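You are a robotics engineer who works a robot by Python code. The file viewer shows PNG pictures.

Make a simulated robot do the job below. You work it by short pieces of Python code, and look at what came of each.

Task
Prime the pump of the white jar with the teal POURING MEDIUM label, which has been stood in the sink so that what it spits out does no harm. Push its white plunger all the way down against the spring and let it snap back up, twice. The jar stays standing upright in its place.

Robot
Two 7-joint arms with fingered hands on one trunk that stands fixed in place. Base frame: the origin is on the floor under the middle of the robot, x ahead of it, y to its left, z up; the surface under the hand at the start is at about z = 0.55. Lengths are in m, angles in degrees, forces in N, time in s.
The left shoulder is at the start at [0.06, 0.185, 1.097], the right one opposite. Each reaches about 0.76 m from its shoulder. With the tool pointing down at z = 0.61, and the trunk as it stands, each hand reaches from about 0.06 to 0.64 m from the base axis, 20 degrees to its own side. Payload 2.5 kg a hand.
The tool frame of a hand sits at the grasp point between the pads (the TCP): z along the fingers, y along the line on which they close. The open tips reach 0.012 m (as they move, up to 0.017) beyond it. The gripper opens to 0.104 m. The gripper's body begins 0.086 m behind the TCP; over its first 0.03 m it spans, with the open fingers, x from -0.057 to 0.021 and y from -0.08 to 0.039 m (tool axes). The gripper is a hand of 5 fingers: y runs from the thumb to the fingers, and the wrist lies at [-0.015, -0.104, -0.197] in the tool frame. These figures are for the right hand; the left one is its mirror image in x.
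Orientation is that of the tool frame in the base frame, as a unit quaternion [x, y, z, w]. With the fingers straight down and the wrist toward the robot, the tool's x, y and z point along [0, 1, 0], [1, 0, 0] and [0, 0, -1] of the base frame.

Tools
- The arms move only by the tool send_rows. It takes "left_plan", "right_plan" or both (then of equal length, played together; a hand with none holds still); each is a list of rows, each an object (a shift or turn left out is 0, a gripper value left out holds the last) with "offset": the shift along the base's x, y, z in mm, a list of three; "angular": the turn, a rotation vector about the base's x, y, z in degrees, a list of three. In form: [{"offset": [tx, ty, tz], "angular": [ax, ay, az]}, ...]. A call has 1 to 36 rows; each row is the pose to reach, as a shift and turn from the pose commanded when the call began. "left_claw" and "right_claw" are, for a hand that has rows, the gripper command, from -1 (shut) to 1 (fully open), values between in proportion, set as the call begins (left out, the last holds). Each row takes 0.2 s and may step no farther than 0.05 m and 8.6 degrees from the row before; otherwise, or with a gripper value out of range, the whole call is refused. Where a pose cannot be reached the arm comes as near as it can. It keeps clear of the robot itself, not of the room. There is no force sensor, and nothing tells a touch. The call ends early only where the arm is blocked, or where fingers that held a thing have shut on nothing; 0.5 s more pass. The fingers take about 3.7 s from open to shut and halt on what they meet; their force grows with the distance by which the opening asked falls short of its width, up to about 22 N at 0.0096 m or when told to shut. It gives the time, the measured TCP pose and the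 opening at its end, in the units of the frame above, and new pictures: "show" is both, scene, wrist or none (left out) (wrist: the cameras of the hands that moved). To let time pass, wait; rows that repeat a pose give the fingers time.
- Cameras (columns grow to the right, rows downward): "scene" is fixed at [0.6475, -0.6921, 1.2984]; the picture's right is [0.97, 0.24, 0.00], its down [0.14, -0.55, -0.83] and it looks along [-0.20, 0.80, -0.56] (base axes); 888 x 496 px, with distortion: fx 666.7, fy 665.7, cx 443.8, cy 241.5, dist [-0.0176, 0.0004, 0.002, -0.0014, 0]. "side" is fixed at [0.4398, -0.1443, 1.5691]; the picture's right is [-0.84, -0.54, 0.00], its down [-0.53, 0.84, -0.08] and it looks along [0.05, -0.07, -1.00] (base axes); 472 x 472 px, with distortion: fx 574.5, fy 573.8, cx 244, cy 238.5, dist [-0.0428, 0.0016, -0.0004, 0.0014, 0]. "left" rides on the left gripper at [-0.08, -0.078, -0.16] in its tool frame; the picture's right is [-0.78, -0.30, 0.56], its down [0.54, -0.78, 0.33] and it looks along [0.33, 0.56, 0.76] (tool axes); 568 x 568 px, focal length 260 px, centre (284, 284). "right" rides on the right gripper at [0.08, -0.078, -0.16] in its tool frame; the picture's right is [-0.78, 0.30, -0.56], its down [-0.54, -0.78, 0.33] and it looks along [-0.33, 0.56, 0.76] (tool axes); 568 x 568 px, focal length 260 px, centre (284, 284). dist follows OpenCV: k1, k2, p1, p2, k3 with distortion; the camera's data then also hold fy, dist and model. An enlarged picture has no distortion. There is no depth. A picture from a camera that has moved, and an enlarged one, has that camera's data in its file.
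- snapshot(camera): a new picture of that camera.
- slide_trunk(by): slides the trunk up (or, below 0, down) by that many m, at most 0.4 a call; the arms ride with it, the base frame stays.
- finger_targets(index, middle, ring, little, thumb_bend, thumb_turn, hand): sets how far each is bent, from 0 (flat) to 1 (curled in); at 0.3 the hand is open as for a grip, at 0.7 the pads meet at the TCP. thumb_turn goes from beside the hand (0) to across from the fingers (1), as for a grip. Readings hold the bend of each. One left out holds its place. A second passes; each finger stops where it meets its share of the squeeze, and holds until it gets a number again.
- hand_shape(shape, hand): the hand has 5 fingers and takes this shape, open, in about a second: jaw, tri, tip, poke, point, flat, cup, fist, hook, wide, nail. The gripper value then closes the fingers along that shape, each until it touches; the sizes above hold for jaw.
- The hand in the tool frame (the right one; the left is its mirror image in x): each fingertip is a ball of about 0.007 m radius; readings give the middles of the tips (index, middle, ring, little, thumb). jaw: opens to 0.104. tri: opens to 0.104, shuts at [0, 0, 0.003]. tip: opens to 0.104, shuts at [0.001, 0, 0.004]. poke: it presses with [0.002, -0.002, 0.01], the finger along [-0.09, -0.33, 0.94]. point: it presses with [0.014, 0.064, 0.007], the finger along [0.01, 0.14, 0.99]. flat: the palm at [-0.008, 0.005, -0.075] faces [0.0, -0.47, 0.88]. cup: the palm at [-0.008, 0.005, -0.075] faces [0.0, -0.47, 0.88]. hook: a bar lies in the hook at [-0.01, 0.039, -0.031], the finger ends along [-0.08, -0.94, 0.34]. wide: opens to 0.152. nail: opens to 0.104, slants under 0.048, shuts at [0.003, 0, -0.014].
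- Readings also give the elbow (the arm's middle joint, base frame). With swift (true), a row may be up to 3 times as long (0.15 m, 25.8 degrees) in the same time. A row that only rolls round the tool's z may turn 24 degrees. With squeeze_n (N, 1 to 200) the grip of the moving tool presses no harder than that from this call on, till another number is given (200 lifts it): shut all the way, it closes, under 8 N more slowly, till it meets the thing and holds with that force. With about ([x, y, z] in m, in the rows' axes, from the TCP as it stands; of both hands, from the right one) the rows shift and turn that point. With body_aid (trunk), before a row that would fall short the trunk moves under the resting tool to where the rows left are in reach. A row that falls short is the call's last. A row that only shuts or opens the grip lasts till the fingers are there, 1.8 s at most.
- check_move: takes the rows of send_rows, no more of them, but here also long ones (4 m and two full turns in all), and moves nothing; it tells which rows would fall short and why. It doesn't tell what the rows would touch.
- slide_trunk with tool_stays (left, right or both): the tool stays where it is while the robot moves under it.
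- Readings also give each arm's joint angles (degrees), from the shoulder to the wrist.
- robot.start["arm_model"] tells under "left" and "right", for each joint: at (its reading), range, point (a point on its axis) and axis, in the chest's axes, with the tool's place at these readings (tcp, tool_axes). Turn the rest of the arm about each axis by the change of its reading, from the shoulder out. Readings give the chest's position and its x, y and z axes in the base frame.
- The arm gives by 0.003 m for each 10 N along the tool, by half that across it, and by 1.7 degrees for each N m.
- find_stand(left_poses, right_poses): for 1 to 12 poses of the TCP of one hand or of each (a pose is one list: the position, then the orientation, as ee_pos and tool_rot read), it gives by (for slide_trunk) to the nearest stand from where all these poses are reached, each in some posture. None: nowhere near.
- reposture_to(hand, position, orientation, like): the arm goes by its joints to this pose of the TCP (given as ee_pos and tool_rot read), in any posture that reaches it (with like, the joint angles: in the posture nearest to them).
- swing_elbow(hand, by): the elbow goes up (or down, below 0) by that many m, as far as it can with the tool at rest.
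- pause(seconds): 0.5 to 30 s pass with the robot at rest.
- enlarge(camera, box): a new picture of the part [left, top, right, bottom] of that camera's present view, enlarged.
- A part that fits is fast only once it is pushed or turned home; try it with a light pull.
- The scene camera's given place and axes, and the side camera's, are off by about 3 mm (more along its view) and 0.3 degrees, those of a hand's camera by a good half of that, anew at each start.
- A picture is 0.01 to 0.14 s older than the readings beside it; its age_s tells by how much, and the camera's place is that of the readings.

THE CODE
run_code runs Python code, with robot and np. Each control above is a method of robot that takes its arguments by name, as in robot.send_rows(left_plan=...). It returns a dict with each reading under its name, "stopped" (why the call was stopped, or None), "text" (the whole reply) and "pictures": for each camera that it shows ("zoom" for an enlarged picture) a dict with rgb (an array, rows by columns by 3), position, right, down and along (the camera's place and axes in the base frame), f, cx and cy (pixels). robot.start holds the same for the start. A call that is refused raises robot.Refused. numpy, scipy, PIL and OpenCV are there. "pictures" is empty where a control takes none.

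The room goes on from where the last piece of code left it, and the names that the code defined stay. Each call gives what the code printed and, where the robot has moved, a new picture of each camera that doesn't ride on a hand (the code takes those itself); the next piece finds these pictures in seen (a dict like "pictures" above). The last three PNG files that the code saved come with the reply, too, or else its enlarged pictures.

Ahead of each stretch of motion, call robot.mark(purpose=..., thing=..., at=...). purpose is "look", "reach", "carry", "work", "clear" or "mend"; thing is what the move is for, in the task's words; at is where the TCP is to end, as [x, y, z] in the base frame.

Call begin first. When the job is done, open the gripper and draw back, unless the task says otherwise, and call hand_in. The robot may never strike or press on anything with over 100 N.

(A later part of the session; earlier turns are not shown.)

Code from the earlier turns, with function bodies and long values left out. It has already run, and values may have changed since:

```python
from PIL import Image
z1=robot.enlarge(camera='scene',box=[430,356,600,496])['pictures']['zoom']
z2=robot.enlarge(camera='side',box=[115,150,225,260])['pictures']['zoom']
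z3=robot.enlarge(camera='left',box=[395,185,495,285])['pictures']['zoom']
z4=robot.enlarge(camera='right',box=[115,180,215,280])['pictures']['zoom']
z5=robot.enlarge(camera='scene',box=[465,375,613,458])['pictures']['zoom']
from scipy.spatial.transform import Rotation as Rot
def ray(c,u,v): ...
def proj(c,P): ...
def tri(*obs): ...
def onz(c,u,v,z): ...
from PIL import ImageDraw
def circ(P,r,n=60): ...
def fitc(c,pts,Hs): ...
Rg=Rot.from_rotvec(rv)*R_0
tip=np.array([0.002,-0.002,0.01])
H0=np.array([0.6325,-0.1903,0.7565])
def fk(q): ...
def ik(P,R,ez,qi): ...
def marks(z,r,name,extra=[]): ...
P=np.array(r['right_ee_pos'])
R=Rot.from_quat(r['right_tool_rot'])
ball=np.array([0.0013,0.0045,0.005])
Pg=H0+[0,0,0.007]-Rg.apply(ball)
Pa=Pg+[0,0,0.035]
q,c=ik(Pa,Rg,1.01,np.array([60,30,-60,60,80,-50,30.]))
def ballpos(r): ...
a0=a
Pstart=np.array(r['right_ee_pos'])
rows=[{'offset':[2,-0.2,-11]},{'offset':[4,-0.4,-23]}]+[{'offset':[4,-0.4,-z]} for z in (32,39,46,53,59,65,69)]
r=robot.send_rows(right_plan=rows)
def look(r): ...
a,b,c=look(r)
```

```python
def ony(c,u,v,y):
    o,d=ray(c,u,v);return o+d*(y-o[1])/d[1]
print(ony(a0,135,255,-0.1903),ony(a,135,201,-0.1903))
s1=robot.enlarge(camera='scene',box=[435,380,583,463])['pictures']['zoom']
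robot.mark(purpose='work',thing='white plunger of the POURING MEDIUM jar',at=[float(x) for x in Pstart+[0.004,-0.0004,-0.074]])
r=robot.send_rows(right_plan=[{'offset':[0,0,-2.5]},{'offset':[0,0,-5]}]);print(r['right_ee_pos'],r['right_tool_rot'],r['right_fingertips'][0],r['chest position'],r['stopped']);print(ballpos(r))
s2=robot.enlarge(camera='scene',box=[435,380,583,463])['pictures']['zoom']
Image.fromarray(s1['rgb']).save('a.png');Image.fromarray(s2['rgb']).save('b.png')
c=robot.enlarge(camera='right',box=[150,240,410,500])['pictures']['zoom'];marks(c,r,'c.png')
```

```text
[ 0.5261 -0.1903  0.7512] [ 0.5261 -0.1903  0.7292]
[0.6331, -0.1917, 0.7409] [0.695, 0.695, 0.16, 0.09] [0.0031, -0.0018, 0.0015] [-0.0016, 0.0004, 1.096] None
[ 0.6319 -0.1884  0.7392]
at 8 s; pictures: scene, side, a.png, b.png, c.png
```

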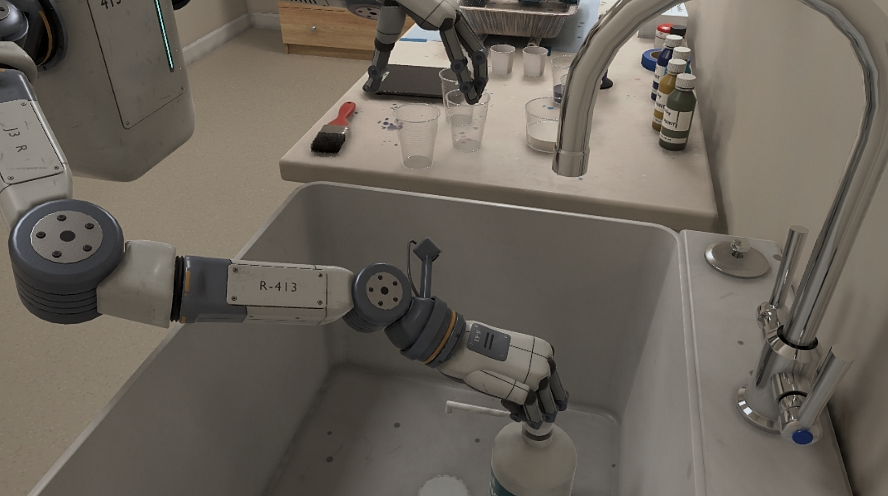

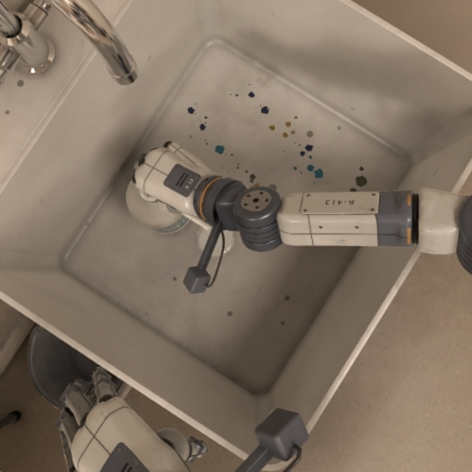

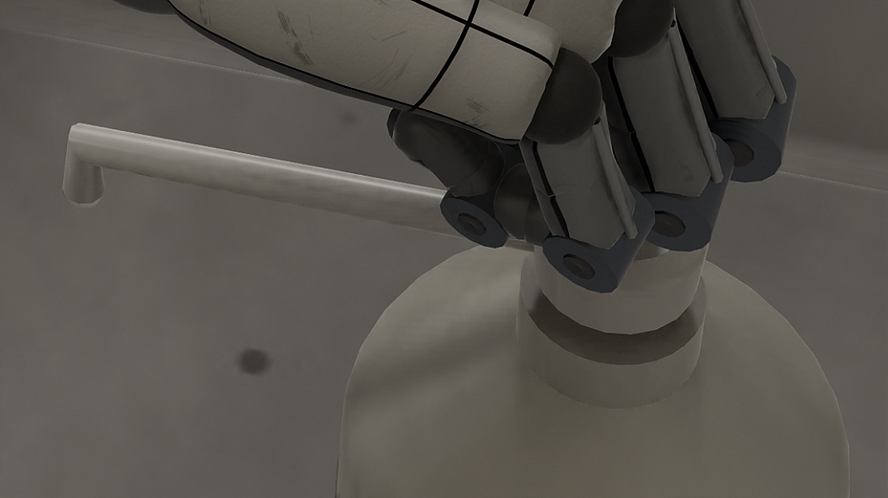

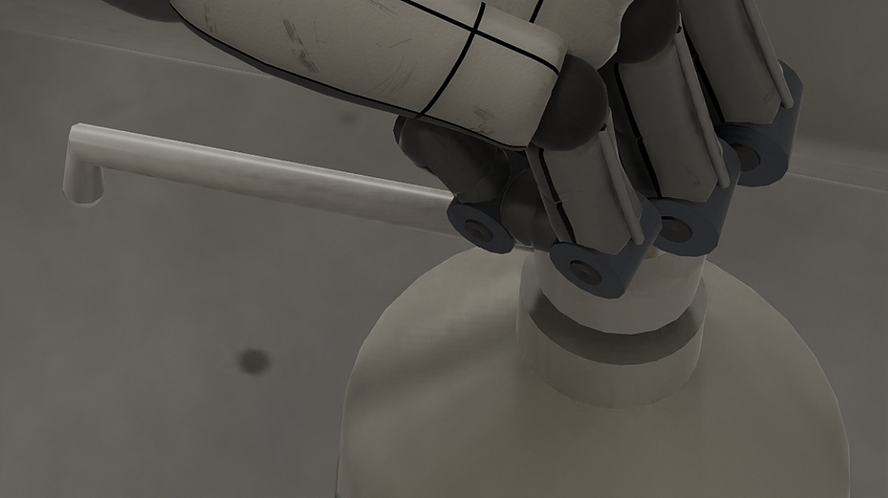

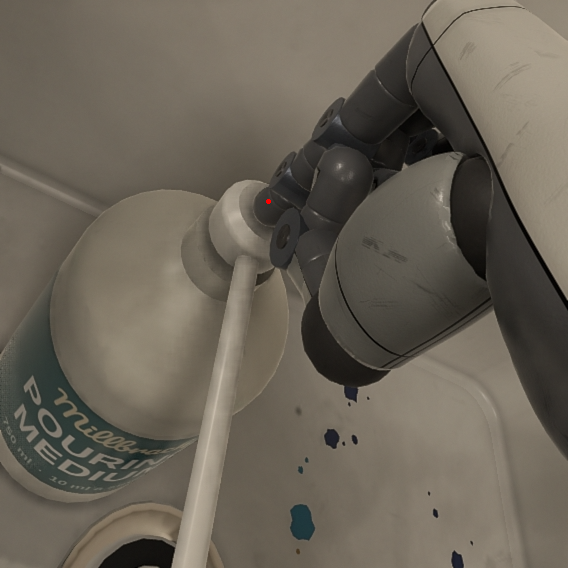

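```python
robot.mark(purpose='work',thing='white plunger of the POURING MEDIUM jar',at=[float(x) for x in Pstart+[0.004,-0.0004,-0.025]])
r=robot.send_rows(right_plan=[{'offset':[0,0,49]}]);print(r['t'],r['right_ee_pos'],r['right_tool_rot'],r['right_fingertips'][0],r['chest position'],r['stopped']);print(ballpos(r))
a,b,c=look(r)
```

```text
8.7 [0.6295, -0.1928, 0.7778] [0.697, 0.696, 0.15, 0.087] [0.002, 0.0018, 0.0038] [0.0007, -0.0012, 1.0969] None
[ 0.6324 -0.1905  0.775 ]
at 9 s; pictures: scene, side, a.png, b.png, c.png
```

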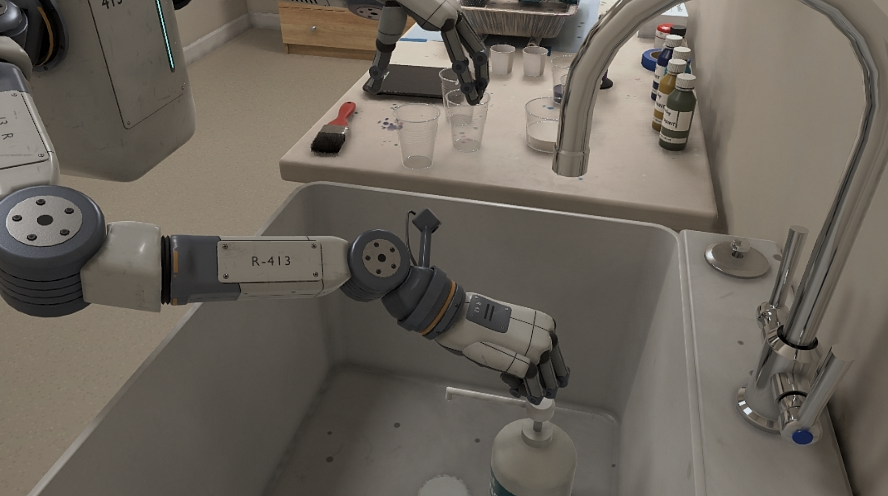

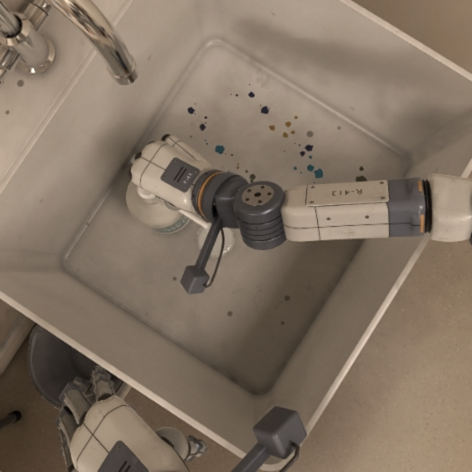

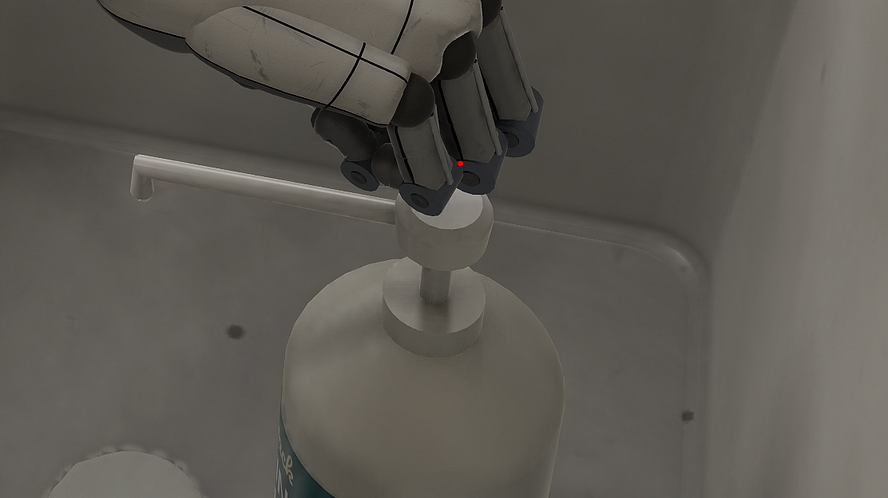

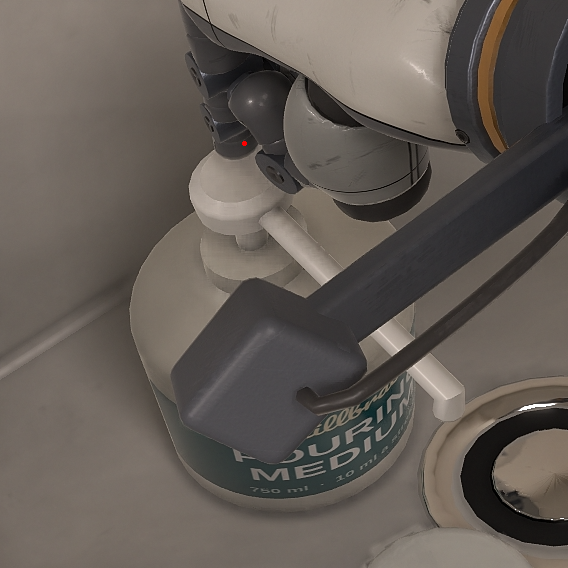

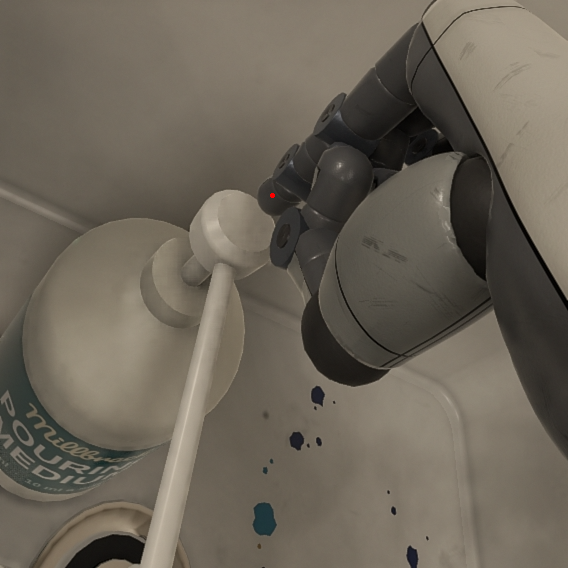

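```python
print(ony(a,135,155,-0.1903))
robot.mark(purpose='work',thing='white plunger of the POURING MEDIUM jar',at=[float(x) for x in Pstart+[0.004,-0.0004,-0.069]])
r=robot.send_rows(right_plan=[{'offset':[0,0,-z]} for z in (7,14,21,28,34,40,44)]);print(r['t'],r['right_ee_pos'],r['right_tool_rot'],r['right_fingertips'][0],r['chest position'],r['stopped']);print(ballpos(r))
a,b,c=look(r)
out=[{'offset':[0,0,49]},{'offset':[-3,-1,85]},{'offset':[-15,-5,115]},{'offset':[-35,-13,142]},{'offset':[-57,-23,166]},{'offset':[-78,-32,186]},{'offset':[-93,-38,200]},{'offset':[-100,-40,206]}]
print(robot.check_move(right_plan=out)['text'])
```

```text
[ 0.526  -0.1903  0.7514]
10.4 [0.63, -0.1936, 0.7425] [0.695, 0.696, 0.156, 0.089] [0.0034, -0.0005, 0.0017] [-0.0008, 0.0011, 1.0968] None
[ 0.63   -0.19    0.7411]
every row is in reach
right fingertips at the last pose, as now bent (base frame): [[0.532, -0.23, 0.936], [0.512, -0.245, 0.981], [0.506, -0.262, 0.986], [0.503, -0.275, 0.99], [0.514, -0.23, 0.977]]
at 12 s; pictures: scene, side, a.png, b.png, c.png
```

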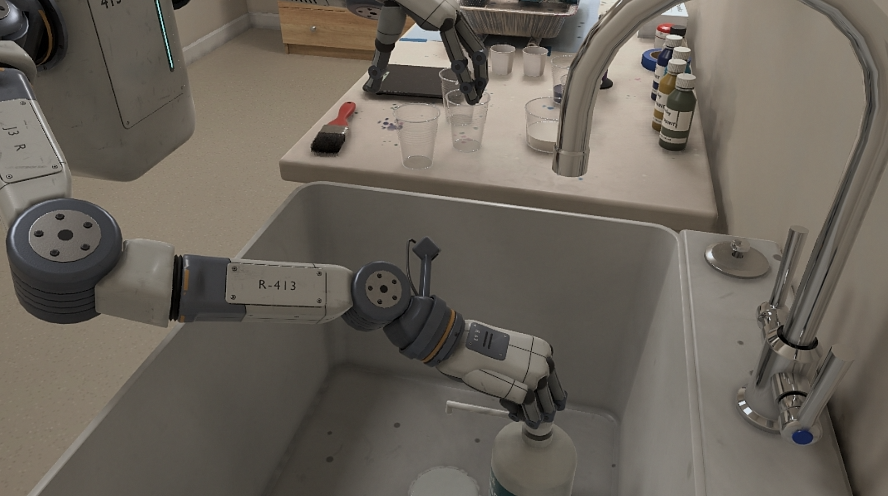

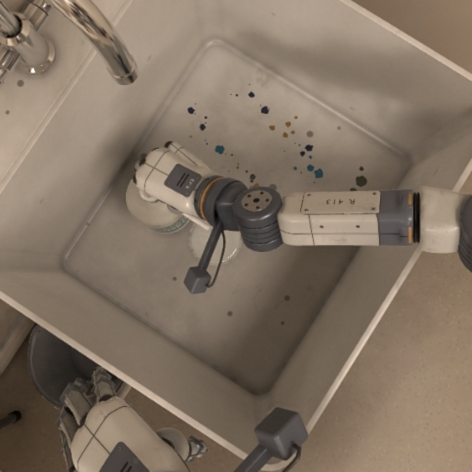

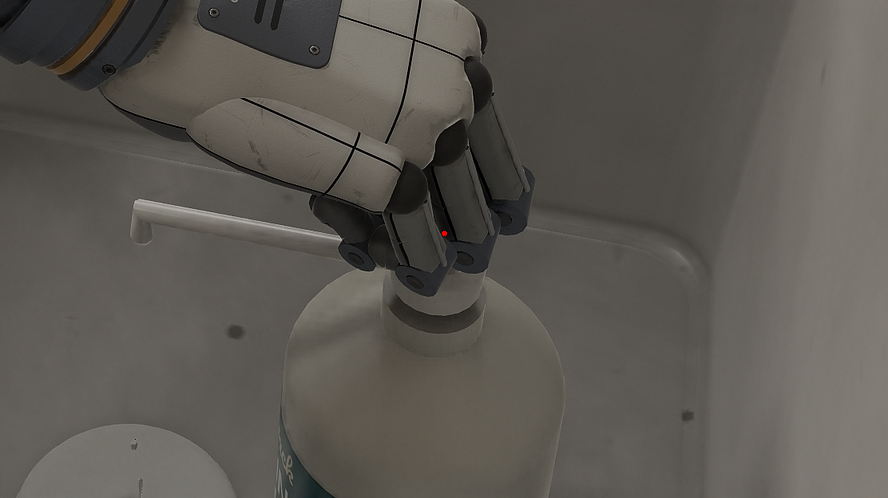

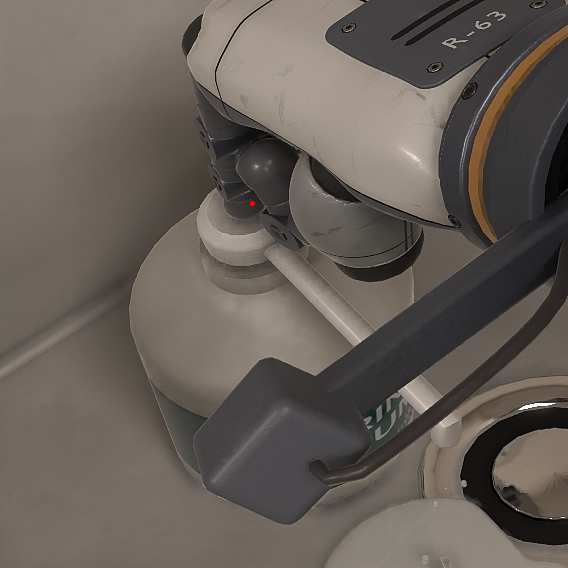

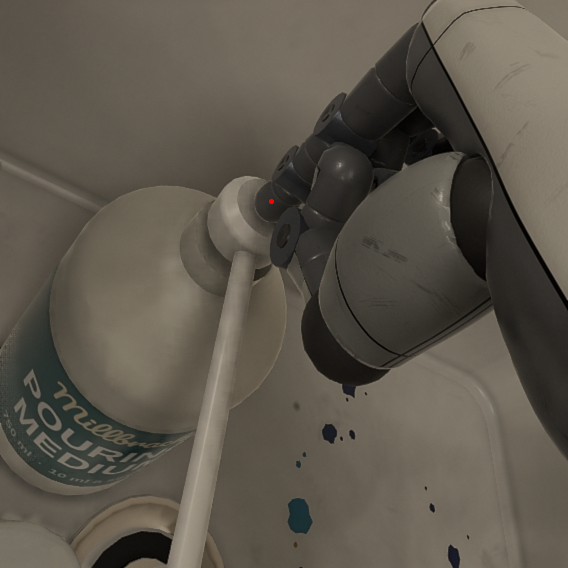

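```python
s3=robot.enlarge(camera='scene',box=[435,380,583,463])['pictures']['zoom']
def edge(z,u0,u1,v0,v1):
    g=z['rgb'][v0:v1,u0:u1].astype(float).mean((1,2));d=np.abs(np.diff(g));i=d.argmax();w=d[max(i-2,0):i+3];return v0+(w*np.arange(max(i-2,0),max(i-2,0)+len(w))).sum()/w.sum()
for z in (s1,s2,s3): print(edge(z,620,640,320,345),edge(z,150,156,125,150),edge(z,610,630,352,375))
Image.fromarray(np.hstack([z['rgb'][230:430,490:740] for z in (s1,s2,s3)])).resize((1500,400)).save('a.png')
```

```text
332.9103869653768 135.53703703703704 363.655737704918
333.0782928208027 135.5521439915299 363.6436558094312
332.5267175572519 134.77826725403818 363.65334572490707
at 12 s; pictures: a.png
```

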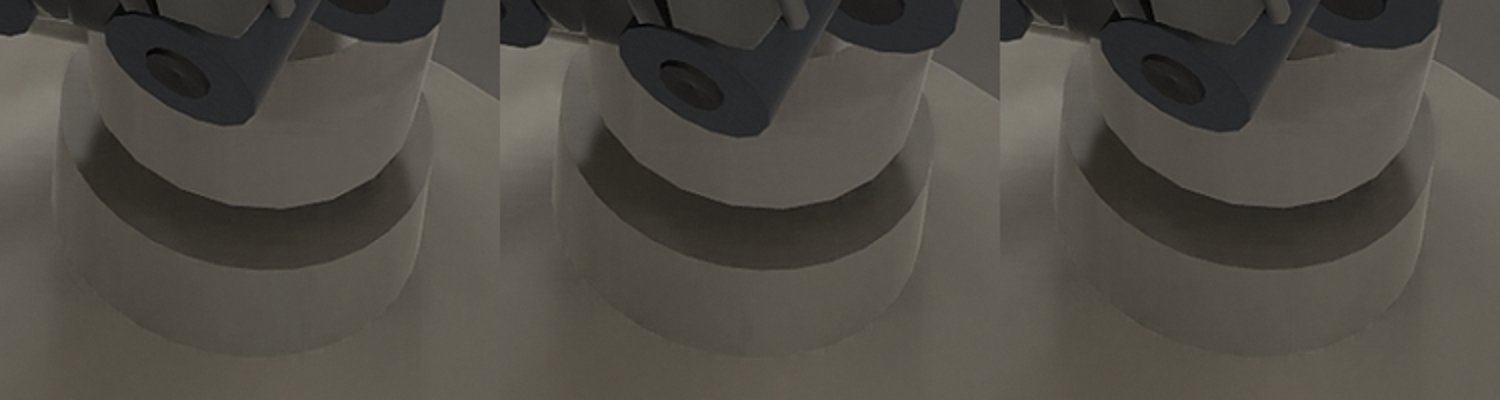

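```python
robot.mark(purpose='clear',thing='white plunger of the POURING MEDIUM jar',at=[float(x) for x in Pstart+[0.004-0.1,-0.0404,-0.069+0.206]])
r=robot.send_rows(right_plan=out,right_claw=1);print(r['t'],r['right_ee_pos'],r['right_bend'],r['stopped'])
if not r['stopped']:
    r=robot.hand_shape(shape='jaw',hand='right');print(r['right_grip_width'],r['right_bend'])
f1=robot.enlarge(camera='scene',box=[430,356,600,496])['pictures']['zoom']
f2=robot.enlarge(camera='side',box=[115,150,225,260])['pictures']['zoom']
Image.fromarray(np.vstack([z1['rgb'],f1['rgb']])).save('a.png');Image.fromarray(np.hstack([z2['rgb'],f2['rgb']])).save('b.png')
```

```text
13.5 [0.5296, -0.2332, 0.9389] [0.71, 0.93, 0.95, 0.96, 1.0, 1.0] None
0.0935 [0.34, 0.36, 0.34, 0.4, 0.35, 0.98]
at 15 s; pictures: scene, side, a.png, b.png
```

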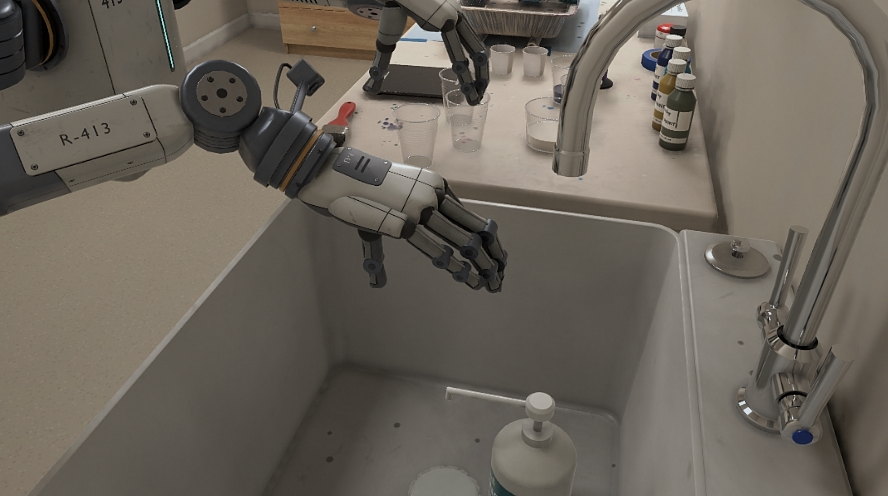

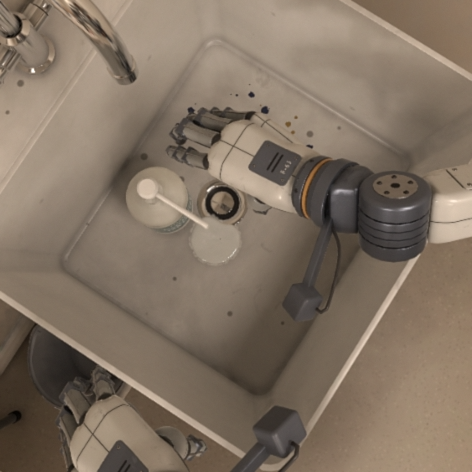

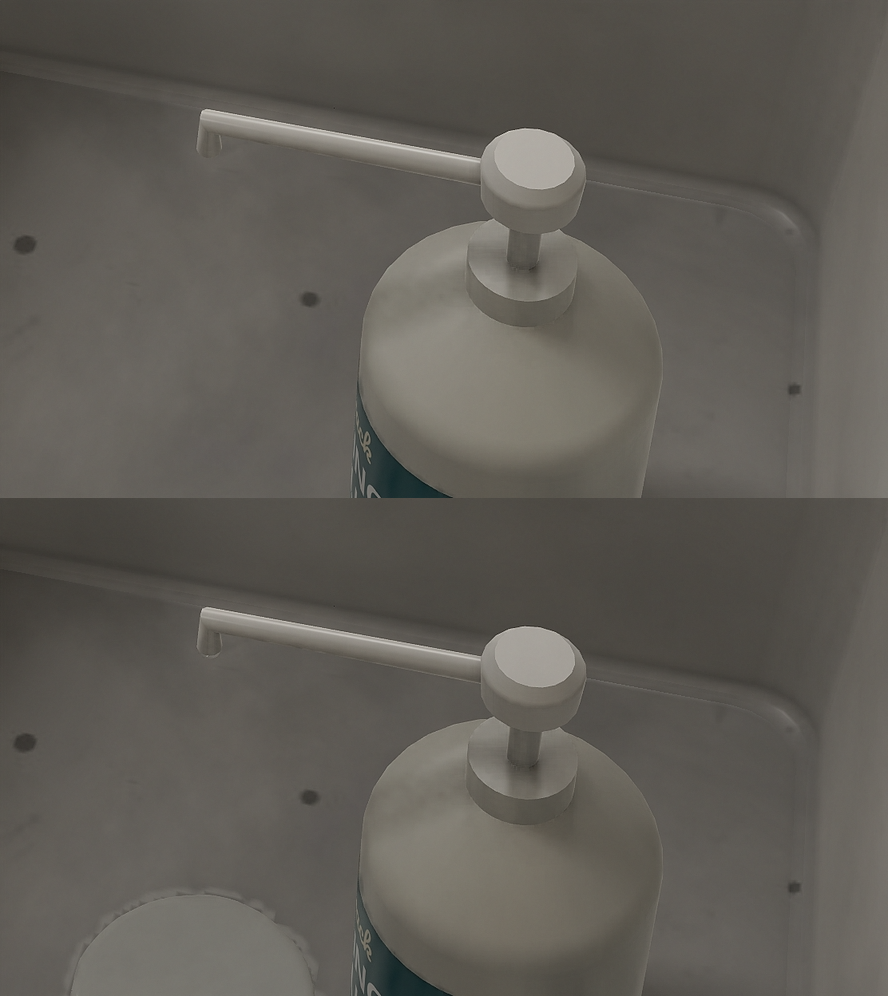

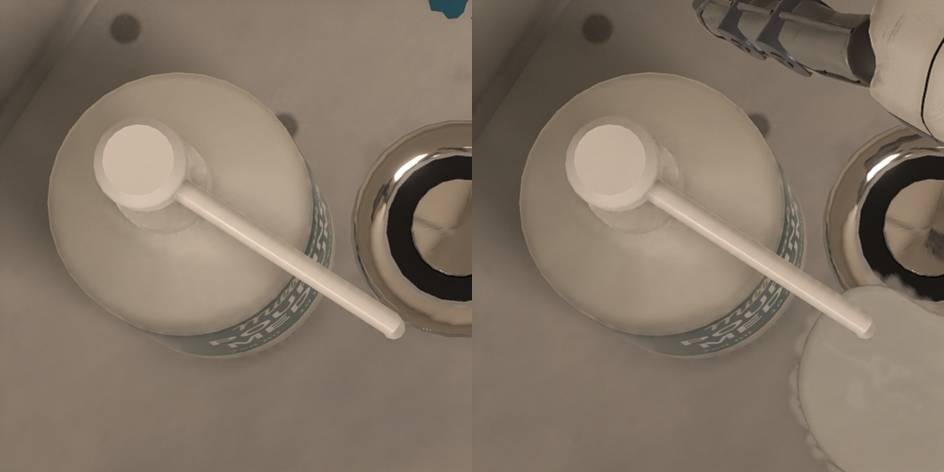

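Request:
hand_in()

```text
Handed in.
```

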